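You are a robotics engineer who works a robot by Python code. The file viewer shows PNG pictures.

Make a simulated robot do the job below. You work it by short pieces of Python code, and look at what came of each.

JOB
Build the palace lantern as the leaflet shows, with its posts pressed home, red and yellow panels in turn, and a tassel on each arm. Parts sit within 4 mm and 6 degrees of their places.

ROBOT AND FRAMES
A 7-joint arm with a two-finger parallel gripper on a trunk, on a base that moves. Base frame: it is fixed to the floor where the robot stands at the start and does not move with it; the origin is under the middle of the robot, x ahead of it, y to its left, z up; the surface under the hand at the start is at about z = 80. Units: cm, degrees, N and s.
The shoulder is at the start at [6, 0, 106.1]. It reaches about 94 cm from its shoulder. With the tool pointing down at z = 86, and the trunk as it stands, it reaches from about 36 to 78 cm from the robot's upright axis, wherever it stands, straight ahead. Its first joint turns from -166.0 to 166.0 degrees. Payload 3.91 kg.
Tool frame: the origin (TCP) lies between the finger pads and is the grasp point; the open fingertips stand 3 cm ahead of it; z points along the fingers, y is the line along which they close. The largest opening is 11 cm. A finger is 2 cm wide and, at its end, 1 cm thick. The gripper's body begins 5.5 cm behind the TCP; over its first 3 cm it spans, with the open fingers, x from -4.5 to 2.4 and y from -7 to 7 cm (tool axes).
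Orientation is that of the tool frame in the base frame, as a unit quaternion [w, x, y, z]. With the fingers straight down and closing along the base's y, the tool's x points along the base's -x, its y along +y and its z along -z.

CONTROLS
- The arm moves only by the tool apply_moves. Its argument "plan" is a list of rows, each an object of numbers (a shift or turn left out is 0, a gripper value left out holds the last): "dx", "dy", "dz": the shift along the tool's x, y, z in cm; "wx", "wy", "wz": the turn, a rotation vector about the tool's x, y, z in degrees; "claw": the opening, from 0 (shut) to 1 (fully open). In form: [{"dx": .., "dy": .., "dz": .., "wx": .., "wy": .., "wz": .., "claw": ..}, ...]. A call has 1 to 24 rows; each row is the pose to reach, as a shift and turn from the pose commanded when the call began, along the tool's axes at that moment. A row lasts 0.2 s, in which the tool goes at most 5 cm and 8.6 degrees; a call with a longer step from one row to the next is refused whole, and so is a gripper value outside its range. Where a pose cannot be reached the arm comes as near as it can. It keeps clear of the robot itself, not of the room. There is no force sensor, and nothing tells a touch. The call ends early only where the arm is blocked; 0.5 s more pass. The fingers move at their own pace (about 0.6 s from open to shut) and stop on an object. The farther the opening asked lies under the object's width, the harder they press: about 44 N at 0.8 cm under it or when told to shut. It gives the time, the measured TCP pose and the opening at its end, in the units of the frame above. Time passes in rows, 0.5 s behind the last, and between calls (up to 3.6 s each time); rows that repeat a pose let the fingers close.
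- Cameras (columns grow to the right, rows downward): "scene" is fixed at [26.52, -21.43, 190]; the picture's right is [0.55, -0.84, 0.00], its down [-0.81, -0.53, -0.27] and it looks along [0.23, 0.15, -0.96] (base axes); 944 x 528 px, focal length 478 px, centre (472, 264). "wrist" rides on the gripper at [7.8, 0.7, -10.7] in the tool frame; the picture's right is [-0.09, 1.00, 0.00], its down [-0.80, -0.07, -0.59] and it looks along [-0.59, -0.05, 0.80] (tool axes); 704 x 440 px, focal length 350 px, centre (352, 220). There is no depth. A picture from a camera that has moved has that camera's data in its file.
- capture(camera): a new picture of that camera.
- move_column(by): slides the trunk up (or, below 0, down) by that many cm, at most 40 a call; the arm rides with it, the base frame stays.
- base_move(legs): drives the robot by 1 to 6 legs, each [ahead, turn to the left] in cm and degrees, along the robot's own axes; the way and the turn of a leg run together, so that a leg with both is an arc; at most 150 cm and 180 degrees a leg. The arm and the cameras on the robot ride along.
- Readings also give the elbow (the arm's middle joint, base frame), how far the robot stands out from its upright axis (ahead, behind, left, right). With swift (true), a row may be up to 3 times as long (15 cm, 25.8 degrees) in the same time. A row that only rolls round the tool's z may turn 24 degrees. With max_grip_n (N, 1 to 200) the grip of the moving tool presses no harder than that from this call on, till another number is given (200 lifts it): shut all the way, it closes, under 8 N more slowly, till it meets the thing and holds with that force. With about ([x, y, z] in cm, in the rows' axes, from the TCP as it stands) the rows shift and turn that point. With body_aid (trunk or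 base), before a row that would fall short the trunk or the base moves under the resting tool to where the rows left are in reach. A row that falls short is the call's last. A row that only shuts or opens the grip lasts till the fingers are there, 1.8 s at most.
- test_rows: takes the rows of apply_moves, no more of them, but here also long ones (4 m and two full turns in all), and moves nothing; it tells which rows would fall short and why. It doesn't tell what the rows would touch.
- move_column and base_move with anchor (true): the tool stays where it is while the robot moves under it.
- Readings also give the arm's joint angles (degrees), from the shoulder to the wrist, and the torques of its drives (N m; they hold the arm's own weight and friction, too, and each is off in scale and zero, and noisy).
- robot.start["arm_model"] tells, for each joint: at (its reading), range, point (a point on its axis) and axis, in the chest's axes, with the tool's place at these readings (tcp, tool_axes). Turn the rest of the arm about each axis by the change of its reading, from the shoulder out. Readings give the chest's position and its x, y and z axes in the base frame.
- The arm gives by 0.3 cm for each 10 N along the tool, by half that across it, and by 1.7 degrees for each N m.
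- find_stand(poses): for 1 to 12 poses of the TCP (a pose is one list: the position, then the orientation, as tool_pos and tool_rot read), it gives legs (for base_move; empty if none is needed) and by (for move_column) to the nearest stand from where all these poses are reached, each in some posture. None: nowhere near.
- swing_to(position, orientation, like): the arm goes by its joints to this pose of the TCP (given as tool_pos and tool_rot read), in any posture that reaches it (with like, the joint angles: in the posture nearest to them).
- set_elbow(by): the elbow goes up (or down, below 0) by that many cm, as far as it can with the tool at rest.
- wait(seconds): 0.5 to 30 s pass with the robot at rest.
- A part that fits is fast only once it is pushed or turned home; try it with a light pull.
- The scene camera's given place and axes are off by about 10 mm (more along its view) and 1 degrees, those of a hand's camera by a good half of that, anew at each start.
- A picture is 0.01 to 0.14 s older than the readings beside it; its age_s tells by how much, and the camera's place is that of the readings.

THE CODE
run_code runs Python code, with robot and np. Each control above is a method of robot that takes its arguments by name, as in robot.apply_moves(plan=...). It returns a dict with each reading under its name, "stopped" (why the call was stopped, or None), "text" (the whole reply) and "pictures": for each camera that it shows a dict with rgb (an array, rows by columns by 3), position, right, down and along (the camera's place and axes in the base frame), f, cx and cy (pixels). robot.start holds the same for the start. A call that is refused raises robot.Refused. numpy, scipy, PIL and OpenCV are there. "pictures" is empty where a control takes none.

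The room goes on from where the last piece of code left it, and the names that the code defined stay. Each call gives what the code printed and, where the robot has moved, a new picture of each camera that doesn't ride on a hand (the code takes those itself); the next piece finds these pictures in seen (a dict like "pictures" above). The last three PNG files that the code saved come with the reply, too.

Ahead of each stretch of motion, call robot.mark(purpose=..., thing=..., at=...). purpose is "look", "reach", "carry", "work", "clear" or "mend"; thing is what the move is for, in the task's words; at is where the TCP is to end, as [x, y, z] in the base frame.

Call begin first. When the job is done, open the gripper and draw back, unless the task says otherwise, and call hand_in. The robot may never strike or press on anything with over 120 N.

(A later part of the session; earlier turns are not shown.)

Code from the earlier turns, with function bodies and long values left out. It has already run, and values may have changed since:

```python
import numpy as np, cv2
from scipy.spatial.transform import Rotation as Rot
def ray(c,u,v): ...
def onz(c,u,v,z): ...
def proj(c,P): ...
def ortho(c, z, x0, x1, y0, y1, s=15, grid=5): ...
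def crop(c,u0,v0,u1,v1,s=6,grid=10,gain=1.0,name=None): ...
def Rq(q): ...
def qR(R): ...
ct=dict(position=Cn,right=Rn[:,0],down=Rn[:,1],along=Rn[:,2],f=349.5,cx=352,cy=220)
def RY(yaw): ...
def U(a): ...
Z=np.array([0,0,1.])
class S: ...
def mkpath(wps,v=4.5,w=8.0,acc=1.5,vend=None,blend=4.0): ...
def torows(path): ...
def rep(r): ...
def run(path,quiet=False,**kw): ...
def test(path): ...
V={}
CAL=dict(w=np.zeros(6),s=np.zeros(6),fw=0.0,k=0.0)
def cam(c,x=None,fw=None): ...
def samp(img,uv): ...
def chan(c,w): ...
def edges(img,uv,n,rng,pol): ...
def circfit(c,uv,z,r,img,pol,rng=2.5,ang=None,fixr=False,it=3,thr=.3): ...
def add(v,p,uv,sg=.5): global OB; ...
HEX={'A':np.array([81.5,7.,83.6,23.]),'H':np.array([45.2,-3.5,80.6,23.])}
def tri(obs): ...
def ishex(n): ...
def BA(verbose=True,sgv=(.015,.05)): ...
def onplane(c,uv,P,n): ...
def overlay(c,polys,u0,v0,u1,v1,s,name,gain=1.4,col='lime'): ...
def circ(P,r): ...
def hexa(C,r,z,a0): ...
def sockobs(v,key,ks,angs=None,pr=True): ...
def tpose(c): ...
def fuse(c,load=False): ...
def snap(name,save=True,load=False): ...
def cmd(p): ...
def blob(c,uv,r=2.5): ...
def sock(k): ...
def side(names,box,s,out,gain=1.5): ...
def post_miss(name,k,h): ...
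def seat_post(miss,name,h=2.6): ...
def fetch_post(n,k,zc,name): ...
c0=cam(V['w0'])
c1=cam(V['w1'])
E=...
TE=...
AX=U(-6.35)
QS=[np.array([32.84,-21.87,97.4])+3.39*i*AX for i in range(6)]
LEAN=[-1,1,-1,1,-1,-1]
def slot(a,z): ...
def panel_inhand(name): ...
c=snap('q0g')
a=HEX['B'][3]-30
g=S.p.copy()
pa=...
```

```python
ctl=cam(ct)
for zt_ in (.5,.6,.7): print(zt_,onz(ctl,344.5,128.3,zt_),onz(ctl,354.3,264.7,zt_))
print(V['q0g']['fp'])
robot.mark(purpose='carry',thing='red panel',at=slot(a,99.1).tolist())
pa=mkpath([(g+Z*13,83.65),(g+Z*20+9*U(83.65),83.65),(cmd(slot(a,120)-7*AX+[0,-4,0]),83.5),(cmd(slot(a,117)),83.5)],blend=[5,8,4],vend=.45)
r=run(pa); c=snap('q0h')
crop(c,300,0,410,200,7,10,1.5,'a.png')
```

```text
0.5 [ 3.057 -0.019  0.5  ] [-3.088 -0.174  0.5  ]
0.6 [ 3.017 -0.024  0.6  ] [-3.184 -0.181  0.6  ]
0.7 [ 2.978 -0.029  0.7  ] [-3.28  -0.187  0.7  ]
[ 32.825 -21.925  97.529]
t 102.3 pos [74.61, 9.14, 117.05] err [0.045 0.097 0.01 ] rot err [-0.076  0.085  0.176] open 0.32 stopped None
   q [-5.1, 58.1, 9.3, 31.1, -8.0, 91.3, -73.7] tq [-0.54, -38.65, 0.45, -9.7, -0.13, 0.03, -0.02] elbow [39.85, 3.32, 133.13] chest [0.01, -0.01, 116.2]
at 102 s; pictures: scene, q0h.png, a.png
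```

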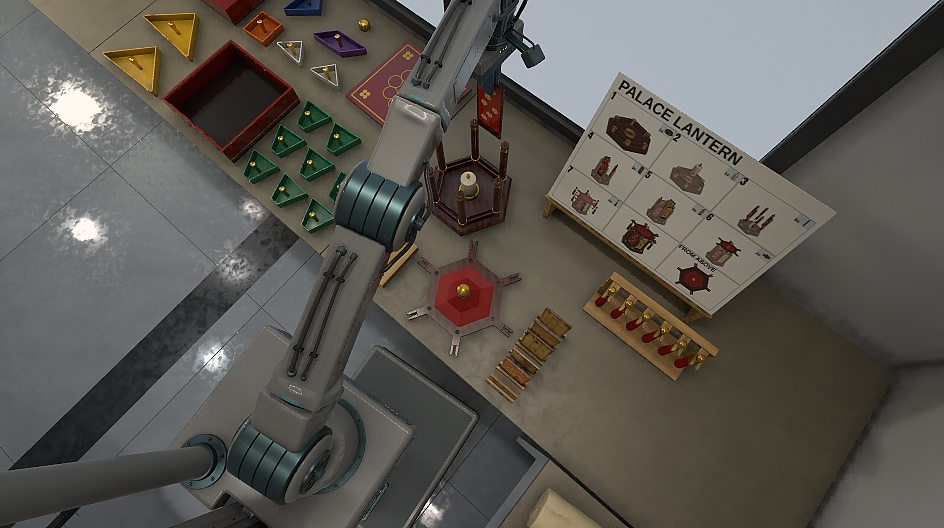

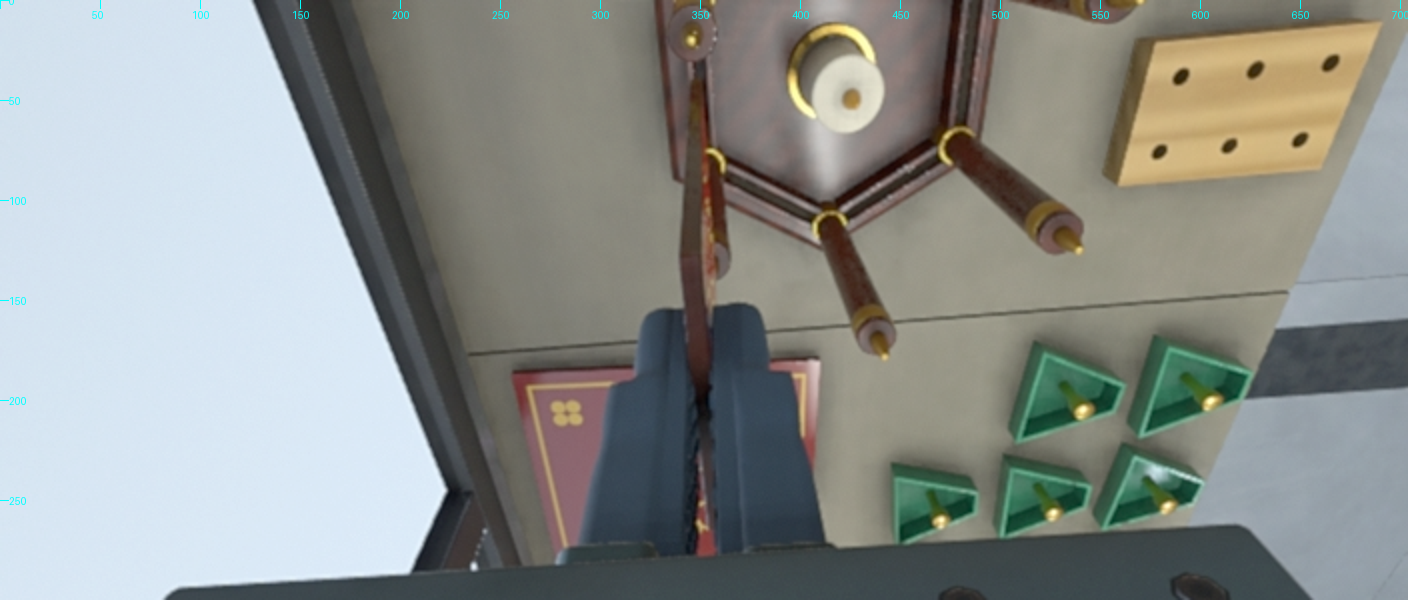

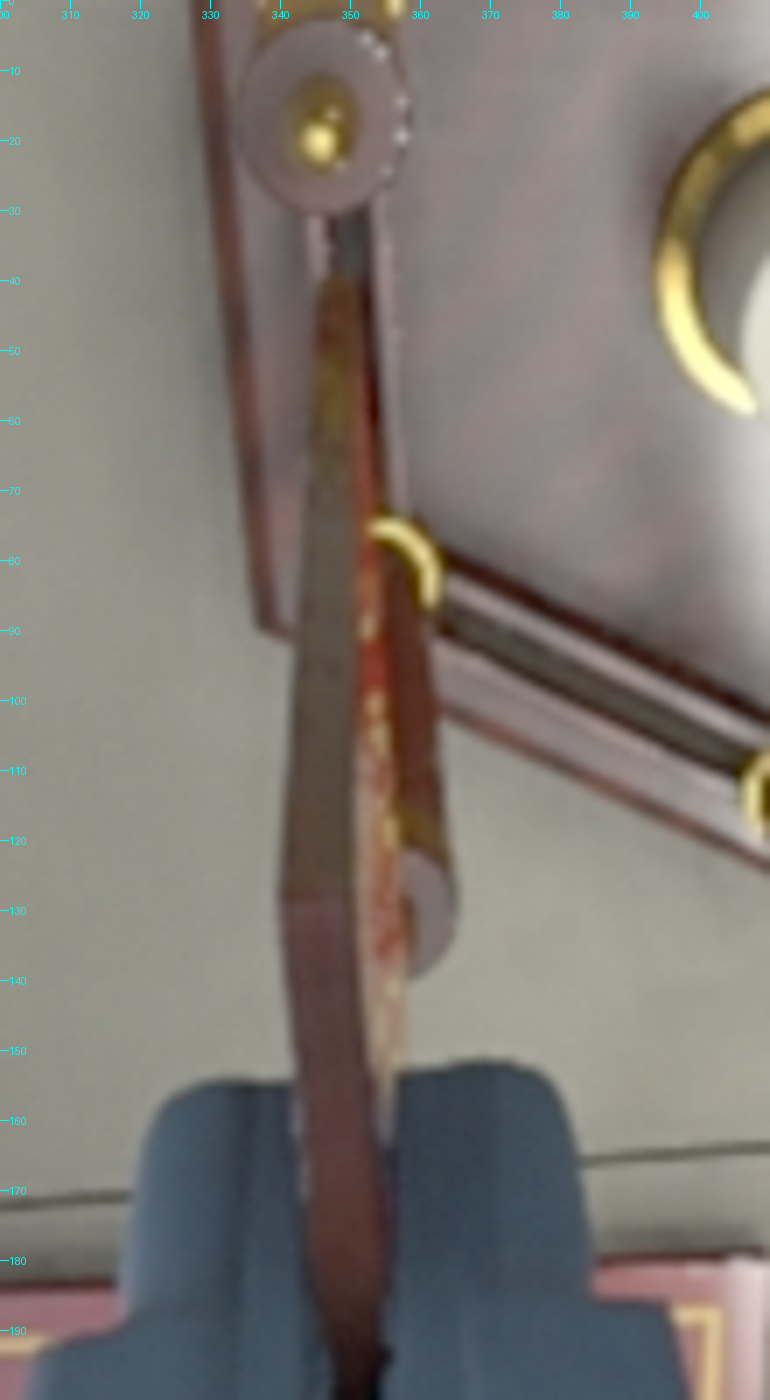

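```python
c=cam(V['q0h'])
print('top',onz(ctl,345.3,127.8,.55),'bottom',onz(ctl,348.3,39.3,16.85))
for k,uv in [(5,(345.7,20)),(1,(442,178)),(2,(539.5,125))]:
    b=blob(c,uv); print(k,onz(c,*b,100.65)-sock(k))
print('rot',Rot.from_matrix(c['fR']@S.R.T).as_rotvec(degrees=True))
Pb=c['fp']+c['fR']@onz(ctl,348.3,39.3,16.85); d=Pb-slot(a,0); print('bottom corner radial/along',d@U(a),d@U(a+90))
```

```text
top [3.052 0.007 0.55 ] bottom [ 3.029  0.018 16.85 ]
5 [-0.002 -0.006 16.302]
1 [-0.008  0.063 16.302]
2 [-0.021  0.038 16.302]
rot [-0.103  0.078  0.122]
bottom corner radial/along -0.06064935205859791 -3.0266898776712314
at 102 s; pictures: none, as the robot has not moved
```

```python
p=S.p+.03*U(a)-.03*U(a+90)
r=run(mkpath([(np.r_[p[:2],99.15],83.5)],v=2.6,acc=1.,vend=.22))
c=snap('q0s',load=True)
crop(seen['scene'],420,90,530,240,8,10,1.5,'a.png')
```

```text
t 105.4 pos [74.59, 8.95, 99.27] err [-0.002 -0.06   0.12 ] rot err [-0.153  0.171  0.176] open 0.32 stopped None
   q [-3.9, 63.0, 8.9, 50.5, -8.8, 67.1, -72.2] tq [-0.33, -35.32, 1.36, -8.69, 0.19, 0.01, -0.03] elbow [41.38, 3.36, 129.85] chest [0.11, 0.03, 116.11]
at 105 s; pictures: scene, q0s.png, a.png
```

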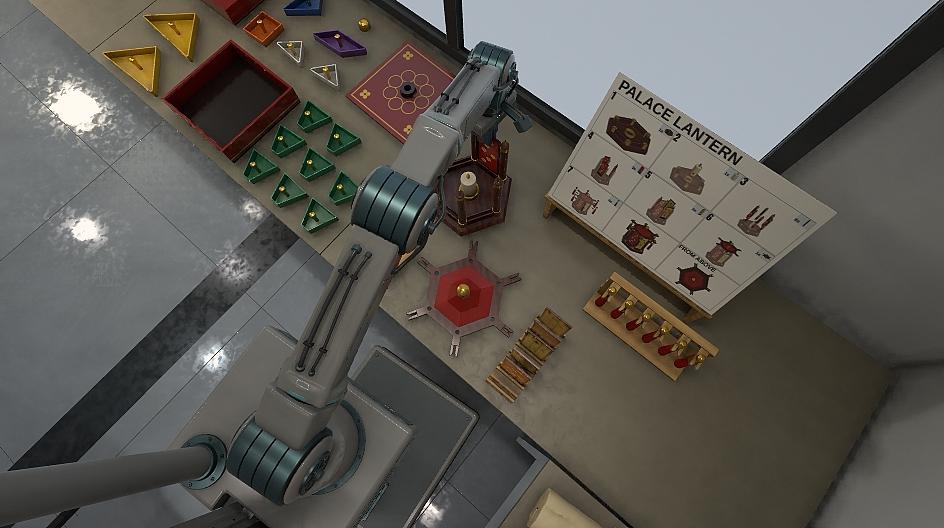

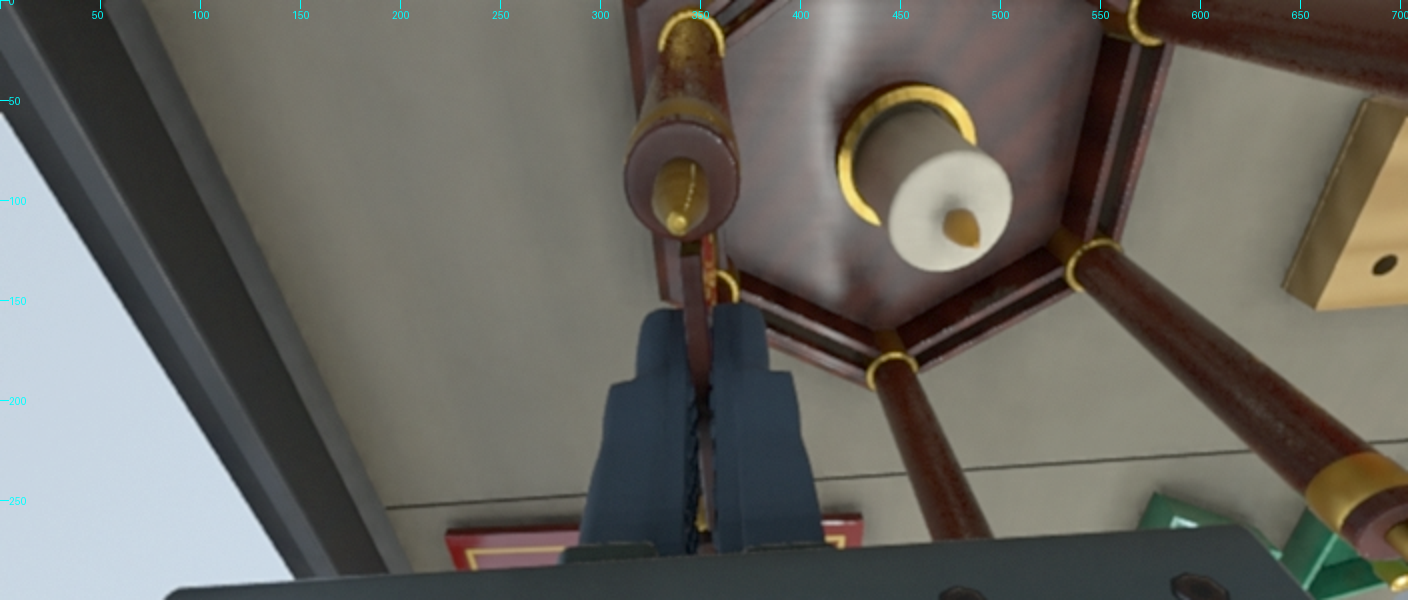

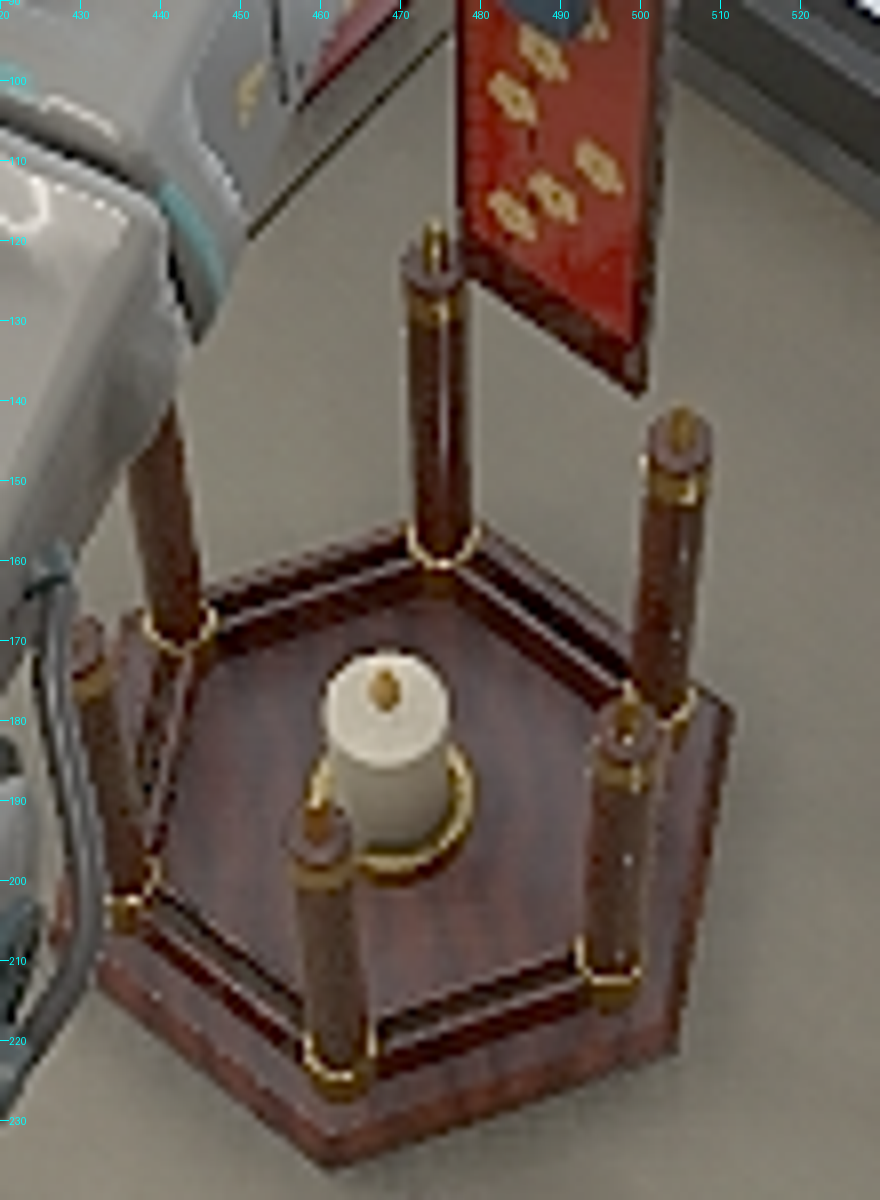

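```python
def fetch_panel(i,a,yaw,name):
    col='red panel' if i in (0,1,4) else 'yellow panel'
    robot.mark(purpose='clear',thing=S.thing,at=[float(S.p[0]),float(S.p[1]),106.])
    run([(S.p,S.yaw,2.4/11)],quiet=True)
    robot.mark(purpose='reach',thing=col,at=QS[i].tolist()); S.thing=col
    g=cmd(QS[i]+.24*LEAN[i]*AX)
    run(mkpath([(np.r_[S.p[:2],109],S.yaw,2.4),(np.r_[g[:2],108],83.65,2.0),(g,83.65,2.0)],blend=[3.5,3.5],vend=.45))
    snap(name+'a',save=False)
    r=run([(cmd(QS[i]),83.65,0.0)]); assert .22<r['opening']<.5
    snap(name+'g',save=False)
    robot.mark(purpose='carry',thing=col,at=slot(a,99.1).tolist())
    g=S.p.copy()
    run(mkpath([(g+Z*13,83.65),(g+Z*20+8*U(83.65),83.65),(cmd(slot(a,120.3)),yaw),(cmd(slot(a,117)),yaw)],blend=[5,6,2.5],vend=.45))
    snap(name+'h')
    side([name+'g',name+'h'],(305,0,405,200),7,'a.png')
S.thing='red panel'
a=HEX['B'][3]+90
fetch_panel(1,a,a-90,'q1')
```

```text
t 110.5 pos [36.48, -22.35, 97.4] err [ 0.032 -0.009 -0.04 ] rot err [0.085 0.076 0.026] open 2.02 stopped None
   q [38.6, 26.6, 2.7, 130.0, -3.1, 23.6, -116.9] tq [-0.43, -22.2, 0.3, -5.19, -0.09, -0.02, 0.03] elbow [22.01, -12.64, 148.57] chest [0.08, -0.07, 116.15]
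t 111.4 pos [36.23, -22.35, 97.47] err [ 0.021 -0.035  0.03 ] rot err [0.085 0.076 0.026] open 0.31 stopped None
   q [38.7, 26.4, 2.7, 130.4, -3.2, 23.4, -117.0] tq [-0.31, -21.38, 0.14, -5.12, -0.09, -0.04, 0.04] elbow [22.06, -12.69, 148.63] chest [0.08, -0.07, 116.15]
t 116.0 pos [64.33, 17.0, 116.91] err [ 0.028  0.359 -0.13 ] rot err [0.    0.    0.276] open 0.31 stopped None
   q [-7.8, 38.0, 14.6, 69.6, -9.3, 73.6, -1.7] tq [-0.16, -31.26, 1.26, -9.66, 0.0, 0.0, -0.05] elbow [31.87, 4.44, 143.77] chest [0.08, -0.05, 116.15]
at 116 s; pictures: scene, q1h.png, a.png
```

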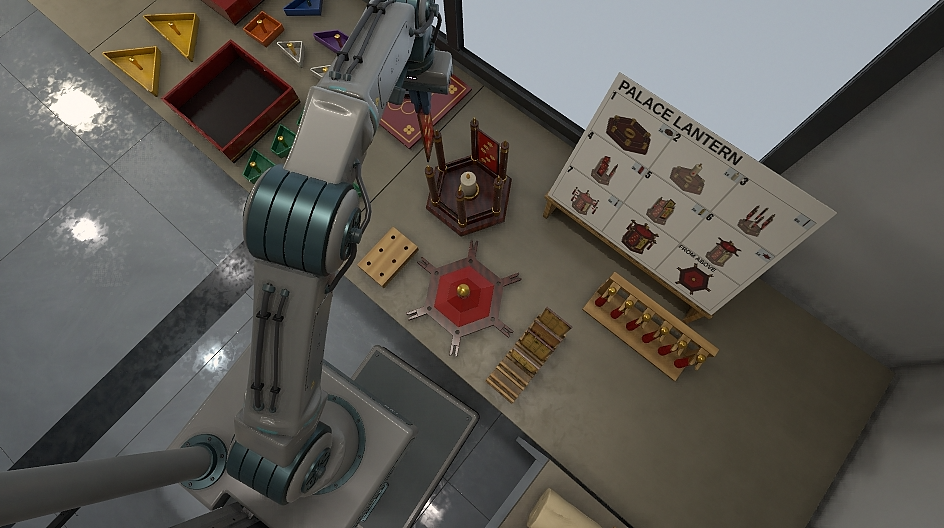

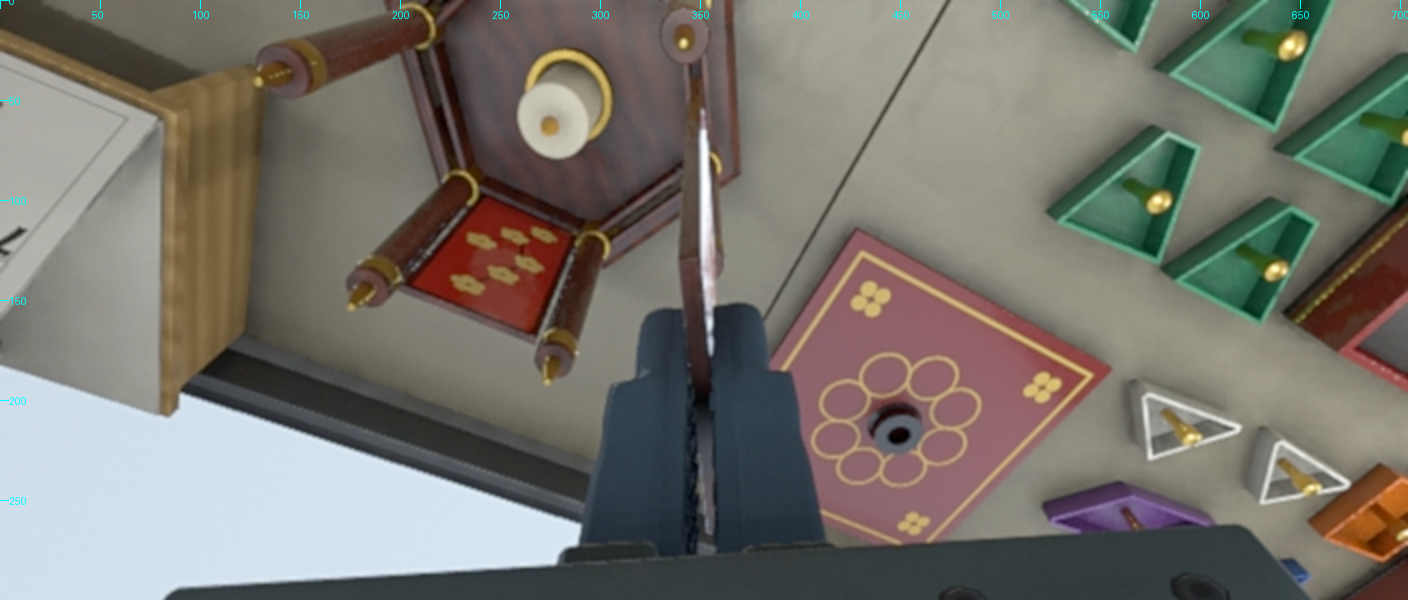

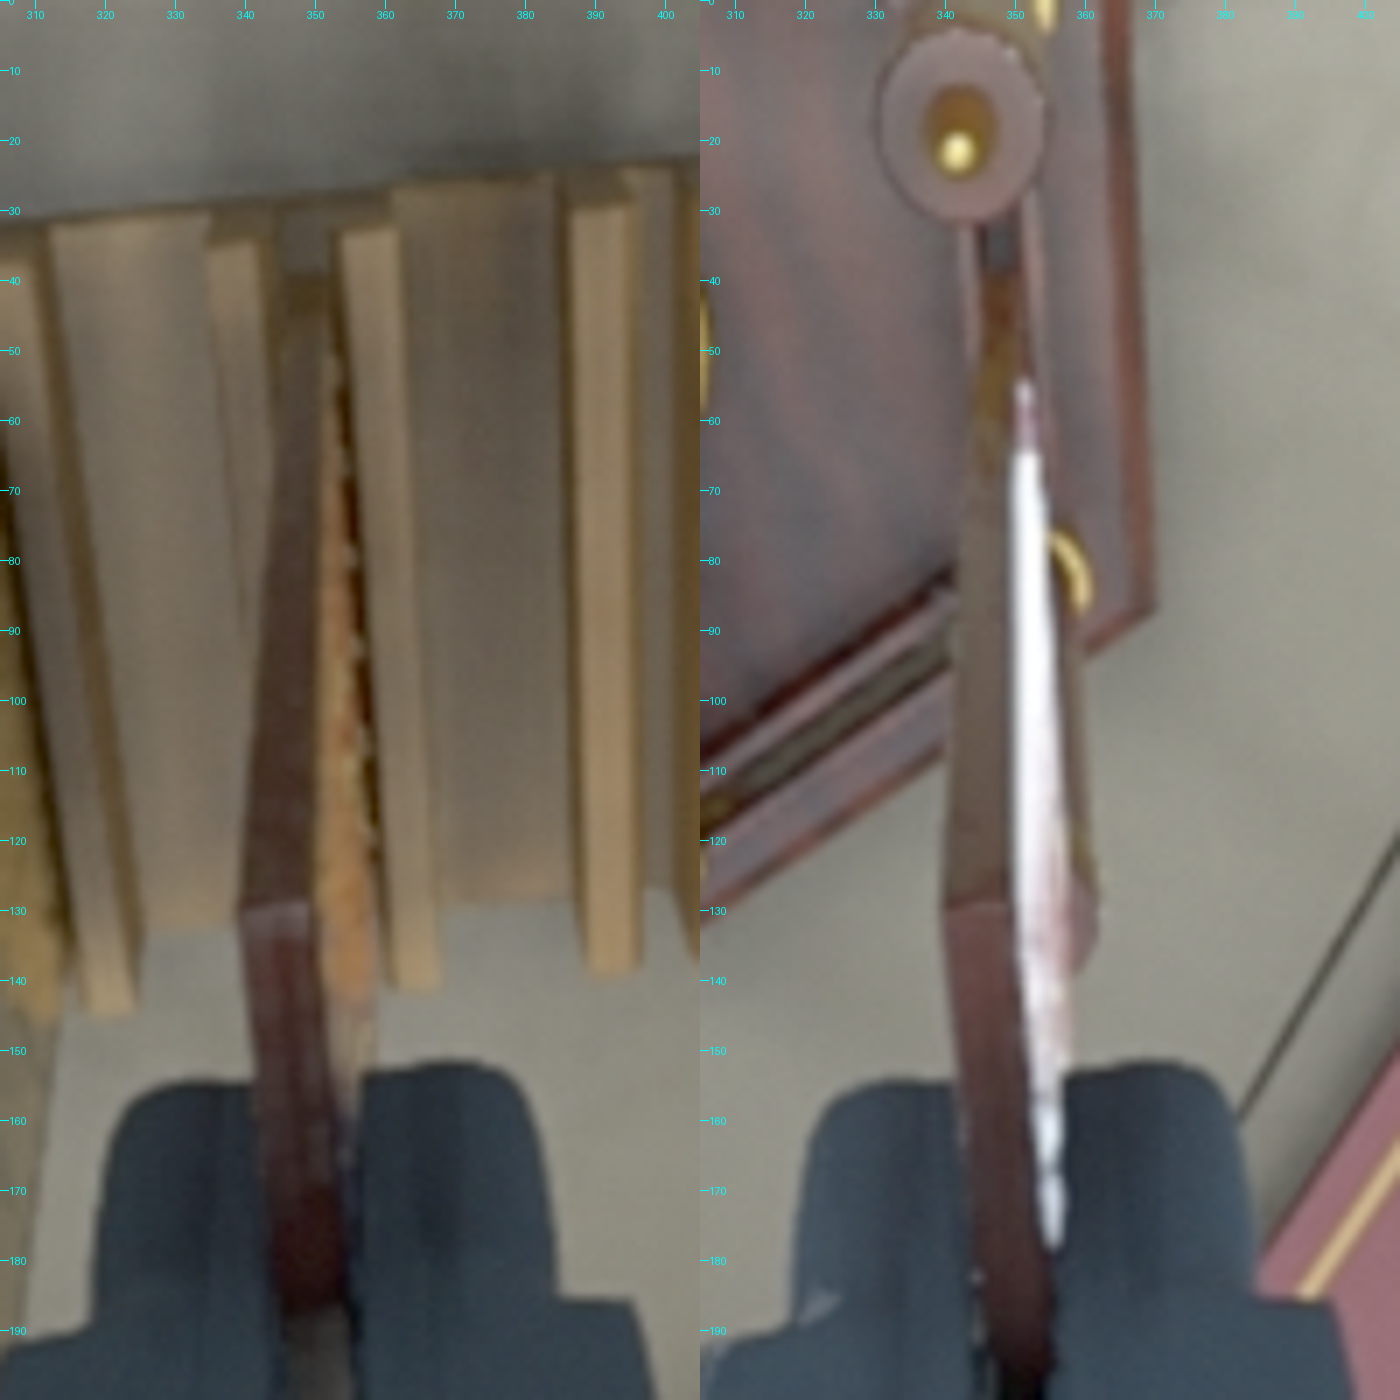

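```python
def lower_panel(a,name,uvb,uvt,check=True):
    Bh=onz(ctl,*uvb,16.85); Th=onz(ctl,*uvt,.55); print('bottom',Bh,'top',Th)
    off=S.R@np.array([(Bh[0]+Th[0])/2-3.05,Bh[1],0])
    p=cmd(slot(a,99.1))-off
    if check:
        r=run(mkpath([(np.r_[p[:2],101.8],S.yaw)],v=2.8,acc=1.,vend=.4))
        c=snap(name+'i',save=False); e=c['fp']+c['fR']@np.array([(Bh[0]+Th[0])/2-3.05,Bh[1],16.85])-slot(a,0); print('miss radial/along',e@U(a),e@U(a+90))
        assert abs(e@U(a))<.2 and abs(e@U(a+90))<.2
        p=p-.5*np.r_[e[:2],0]
        r=run(mkpath([(np.r_[p[:2],99.17],S.yaw)],v=.8,acc=.5,vend=.3))
    else: r=run(mkpath([(np.r_[p[:2],99.17],S.yaw)],v=2.6,acc=1.,vend=.22))
    snap(name+'s',load=True)
lower_panel(a,'q1',(347.6,38.8),(344.5,129))
```

```text
bottom [ 3.064 -0.028 16.85 ] top [ 3.013 -0.023  0.55 ]
t 118.4 pos [64.21, 16.67, 101.72] err [-0.07   0.008 -0.08 ] rot err [-0.135  0.089  0.276] open 0.31 stopped None
   q [-8.4, 46.9, 12.5, 79.5, -11.2, 54.9, -0.2] tq [-0.22, -33.07, 1.44, -9.17, -0.03, 0.04, -0.03] elbow [35.8, 4.74, 139.31] chest [0.09, -0.05, 116.15]
miss radial/along 0.005848796182402086 0.06176455093577245
t 119.7 pos [64.27, 16.74, 99.23] err [-0.04   0.068  0.06 ] rot err [-0.224 -0.047  0.164] open 0.31 stopped None
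   q [-8.7, 49.0, 11.9, 80.2, -11.7, 52.1, 0.1] tq [-0.37, -33.62, 2.0, -8.57, 0.23, 0.09, -0.04] elbow [36.51, 5.48, 138.3] chest [0.07, -0.06, 116.15]
at 120 s; pictures: scene, q1s.png
```

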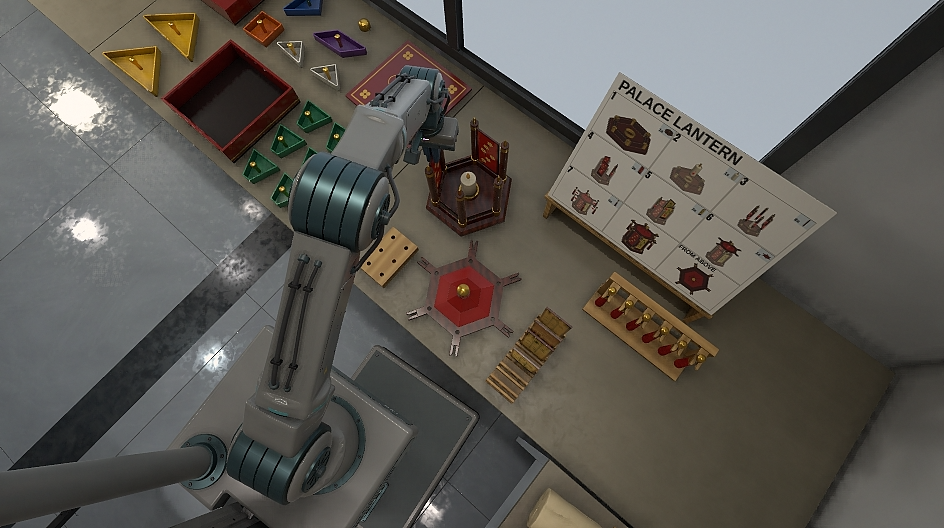

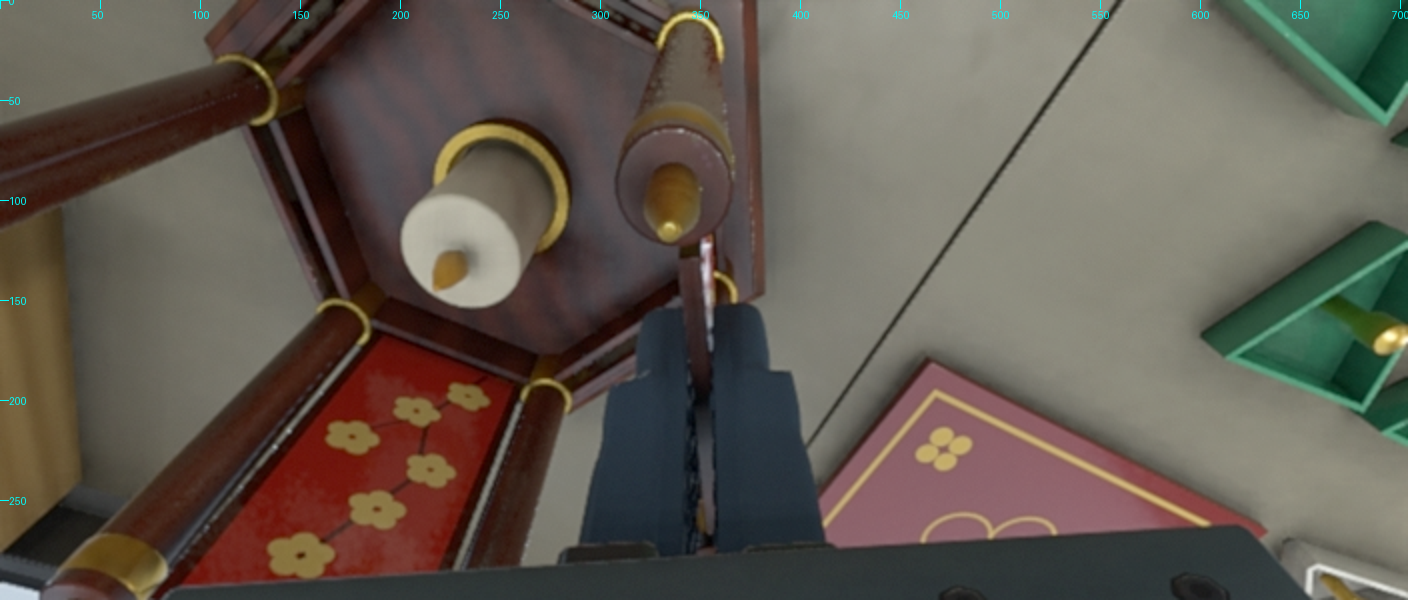

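```python
a=HEX['B'][3]+210
fetch_panel(4,a,a-90,'q4')
```

```text
t 124.7 pos [46.11, -23.36, 97.27] err [ 0.032  0.053 -0.17 ] rot err [ 0.162 -0.009  0.188] open 2.04 stopped None
   q [44.4, 35.7, 17.6, 113.3, -18.2, 33.8, -98.4] tq [-0.47, -26.42, 1.33, -6.39, -0.08, -0.02, 0.03] elbow [24.57, -16.72, 145.14] chest [0.08, -0.07, 116.15]
t 125.6 pos [46.29, -23.48, 97.53] err [-0.027 -0.04   0.09 ] rot err [ 0.162 -0.009  0.188] open 0.34 stopped None
   q [44.4, 35.7, 17.7, 113.0, -18.2, 34.2, -98.4] tq [-0.45, -26.55, 1.5, -6.61, -0.04, 0.1, 0.02] elbow [24.57, -16.72, 145.14] chest [0.08, -0.08, 116.15]
t 129.7 pos [62.93, 4.11, 116.81] err [ 0.076  0.156 -0.23 ] rot err [ 0.218 -0.072 -0.07 ] open 0.34 stopped None
   q [21.7, 36.7, 41.0, 80.3, -24.1, 71.8, -122.3] tq [-0.11, -28.36, 3.07, -8.92, -0.09, -0.02, 0.01] elbow [30.13, -6.91, 144.9] chest [0.1, -0.06, 116.14]
at 130 s; pictures: scene, q4h.png, a.png
```

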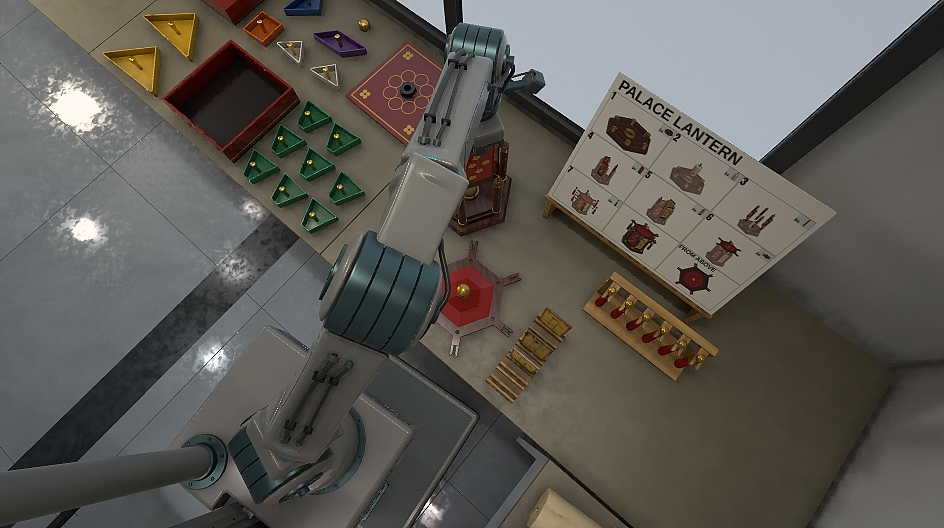

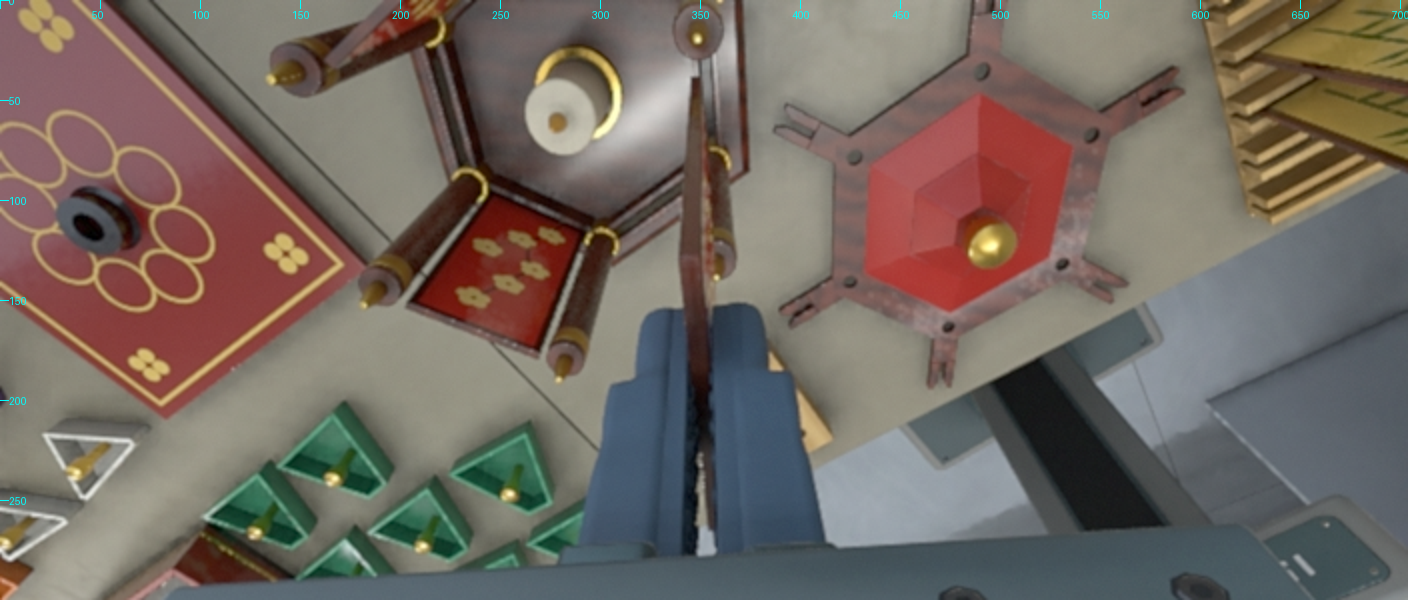

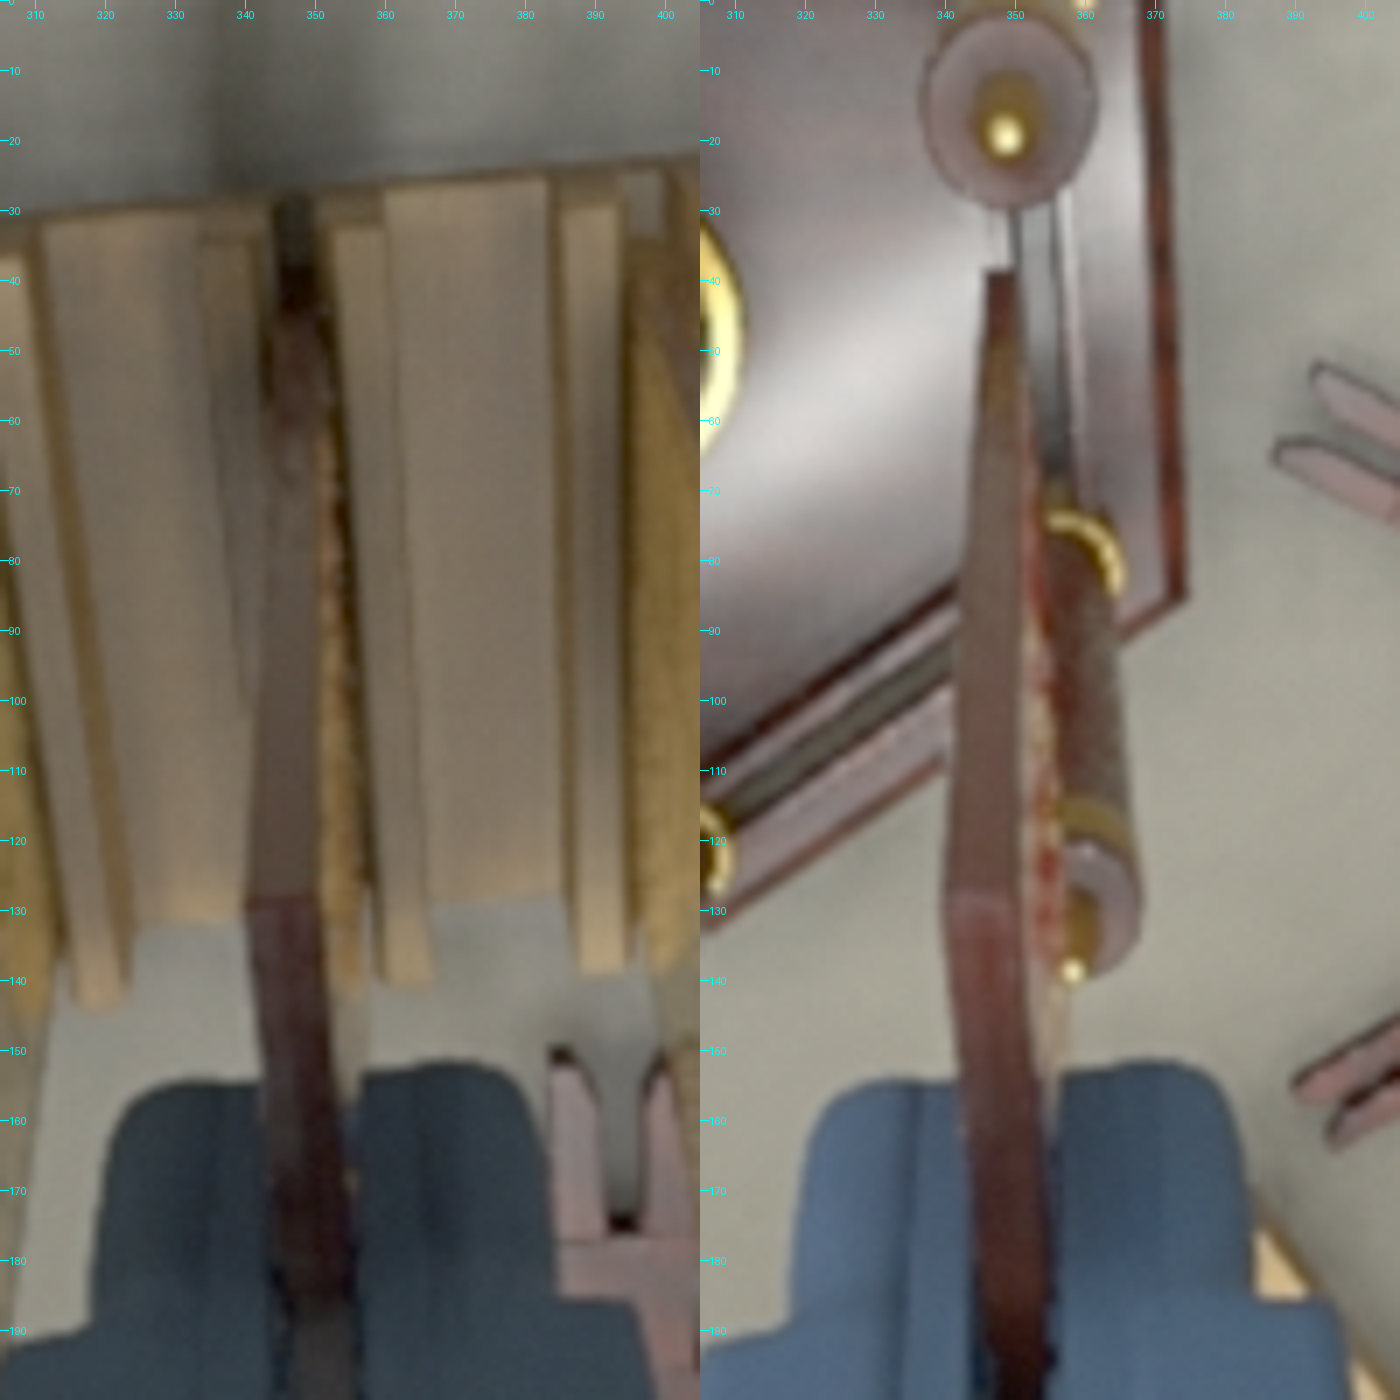

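```python
def holeobs(v,ks):
    c=cam(V[v]);img=chan(c,[1,0,0]);h=HEX['H']
    for k in ks:
        P=h[:3]+CAL['R']*U(h[3]+60*k); o=circfit(c,proj(c,P),h[2],.5,img,1,rng=2.)
        print(v,k,o[0],(o[1]-P)[:2],'r %.3f rms %.3f ok %.2f'%o[2:])
        if o[3]<.03 and .44<o[2]<.56: add(v,'H%d'%k,o[0],.3)
holeobs('q4h',range(6)); holeobs('p4c',[0,1]); holeobs('p4h',[0,1]); holeobs('q0a',[4,5,0])
def pinobs(v,ks):
    c=cam(V[v])
    for k in ks:
        uv=proj(c,np.r_[sock(k)[:2],100.65]); b=blob(c,uv,3); print(v,k,b,(onz(c,*b,100.65)-sock(k))[:2]); add(v,'pin%d'%k,b,.8)
pinobs('q4h',[0,1,2,3,4]); pinobs('q1h',[2,4,5,0]); pinobs('q0h',[5,1,2])
BA(True,(.05,.07))
ctl=cam(ct)
```

```text
q4h 0 [427.503  78.823] [-0.097 -0.027] r 0.499 rms 0.010 ok 1.00
q4h 1 [425.117 141.12 ] [-0.102 -0.014] r 0.479 rms 0.019 ok 1.00
q4h 2 [474.233 163.611] [-0.084 -0.034] r 0.446 rms 0.010 ok 1.00
q4h 3 [531.228 132.129] [-0.071 -0.029] r 0.445 rms 0.010 ok 1.00
q4h 4 [545.849  67.761] [-0.076 -0.031] r 0.478 rms 0.008 ok 1.00
q4h 5 [491.139  35.992] [-0.095 -0.033] r 0.496 rms 0.013 ok 1.00
p4c 0 [529.523  19.474] [-0.15   0.042] r 0.496 rms 0.006 ok 0.95
p4c 1 [615.812  72.502] [-0.164  0.05 ] r 0.477 rms 0.007 ok 1.00
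p4h 0 [514.385  15.833] [-0.022  0.028] r 0.497 rms 0.010 ok 1.00
p4h 1 [595.037  65.149] [-0.031  0.043] r 0.478 rms 0.006 ok 1.00
q0a 4 [261.181 185.799] [0.019 0.081] r 0.461 rms 0.011 ok 1.00
q0a 5 [207.775 221.98 ] [0.019 0.085] r 0.448 rms 0.012 ok 1.00
q0a 0 [229.101 273.825] [0.036 0.088] r 0.413 rms 0.009 ok 1.00
q4h 0 [135.284  39.949] [-0.027  0.018]
q4h 1 [181.82  153.078] [-0.076  0.002]
q4h 2 [279.014 190.284] [-0.051  0.023]
q4h 3 [358.687 139.781] [-0.128 -0.03 ]
q4h 4 [348.866  19.685] [-0.045 -0.026]
q1h 2 [341.764  21.535] [ 0.129 -0.127]
q1h 4 [129.226  40.948] [ 0.141 -0.103]
q1h 5 [175.437 154.385] [ 0.209 -0.122]
q1h 0 [273.526 192.006] [ 0.234 -0.1  ]
q0h 5 [345.742  20.264] [ 0.003 -0.007]
q0h 1 [442.619 179.181] [-0.017  0.083]
q0h 2 [539.869 125.767] [-0.032  0.05 ]
w [-0.092  0.158  0.333 -0.042  0.323 -0.235] [0.02  0.052 0.108 0.067 0.058 0.059]
s [-0.345 -0.222  1.161  1.019 -1.367 -0.353] [0.491 0.365 0.215 0.186 0.25  0.088]
fw,R,ft [-0.082  8.506  2.992  0.954  0.064] [0.625 0.011 0.079 0.012 0.023]
A [81.352  7.351 84.413 23.507] [0.041 0.053 0.117 0.097]
H [45.289 -3.465 80.863 23.904] [0.032 0.038 0.118 0.081]
B [67.225  9.926 84.398 23.465] [0.029 0.043 0.11  0.075]
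rms 0.28233423712288414 ft rms 0.2992815399033625
ctop [ 33.915 -46.091  86.871] [0.054 0.056 0.142]
flame [ 33.903 -46.122  89.404] [0.061 0.064 0.14 ]
pin0 [ 74.994  13.219 100.993] [0.079 0.079 0.19 ]
pin1 [ 68.167  18.49  100.607] [0.074 0.369 0.553]
pin2 [ 60.463  14.885 100.949] [0.056 0.068 0.166]
pin4 [ 66.287   1.465 100.878] [0.049 0.059 0.176]
pin5 [ 74.069   4.822 100.93 ] [0.071 0.061 0.195]
pr_fr [48.795 12.068 82.157] [0.047 0.052 0.133]
pr_nr [36.493 13.451 82.169] [0.054 0.076 0.173]
prb_nr [36.518 13.495 79.934] [0.074 0.199 0.301]
tip_fl [47.437 18.149 98.873] [0.093 0.403 0.625]
tip_fr [47.026 14.225 98.466] [0.051 0.098 0.179]
tip_ml [43.334 18.898 98.435] [0.079 0.251 0.237]
tip_mr [42.845 14.661 98.492] [0.046 0.093 0.165]
tip_nl [39.153 19.285 98.555] [0.104 0.196 0.291]
tip_nr [38.669 15.134 98.46 ] [0.051 0.086 0.151]
cam in tool [  7.434   0.55  -10.507]
at 130 s; pictures: none, as the robot has not moved
```

```python
lower_panel(a,'q4',(347.7,38.6),(345,127.3))
assert abs(S.last['tool_pos'][2]-99.2)<.25
a=HEX['B'][3]+30
fetch_panel(2,a,a+90,'q2')
```

```text
bottom [ 3.095 -0.017 16.85 ] top [ 3.075 -0.001  0.55 ]
t 132.0 pos [62.67, 4.04, 101.83] err [-0.135  0.098  0.03 ] rot err [ 0.218 -0.072 -0.07 ] open 0.34 stopped None
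   q [19.1, 46.3, 35.2, 89.6, -30.7, 53.9, -117.3] tq [-0.45, -30.81, 3.27, -7.58, -0.1, -0.03, 0.05] elbow [34.7, -7.68, 140.36] chest [0.09, -0.06, 116.14]
miss radial/along -0.031688536952186715 -0.07272764643124902
t 133.4 pos [62.74, 3.9, 99.26] err [-0.085 -0.008  0.09 ] rot err [ 0.218 -0.072 -0.07 ] open 0.34 stopped None
   q [18.5, 48.5, 33.9, 90.0, -32.0, 51.4, -116.6] tq [-0.53, -27.93, 3.01, -6.7, 0.05, -0.01, -0.01] elbow [35.38, -7.54, 138.87] chest [0.05, -0.07, 116.15]
t 138.2 pos [39.24, -22.55, 97.56] err [-0.1    0.113  0.12 ] rot err [ 0.076 -0.085  0.188] open 2.03 stopped None
   q [49.4, 29.7, 17.8, 125.3, -18.8, 27.5, -100.9] tq [-0.53, -22.7, 1.14, -5.07, -0.07, -0.04, 0.03] elbow [21.3, -16.25, 147.39] chest [0.07, -0.07, 116.14]
t 138.9 pos [39.52, -22.65, 97.44] err [-0.058  0.04  -0.   ] rot err [ 0.162 -0.009  0.188] open 0.43 stopped None
   q [49.2, 29.9, 17.7, 125.0, -18.8, 27.5, -100.7] tq [-0.19, -23.25, 1.29, -5.27, 0.03, 0.01, -0.04] elbow [21.33, -15.92, 147.34] chest [0.08, -0.08, 116.14]
t 143.6 pos [71.7, 15.82, 117.04] err [0.09  0.045 0.   ] rot err [ 0.181  0.182 -0.045] open 0.32 stopped None
   q [-0.1, 56.0, 39.5, 42.2, -31.7, 89.2, -118.1] tq [-0.34, -36.25, 2.69, -8.94, -0.05, -0.03, 0.01] elbow [39.04, 2.29, 134.86] chest [0.03, 0.09, 115.98]
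at 144 s; pictures: scene, q4s.png, q2h.png, a.png
```

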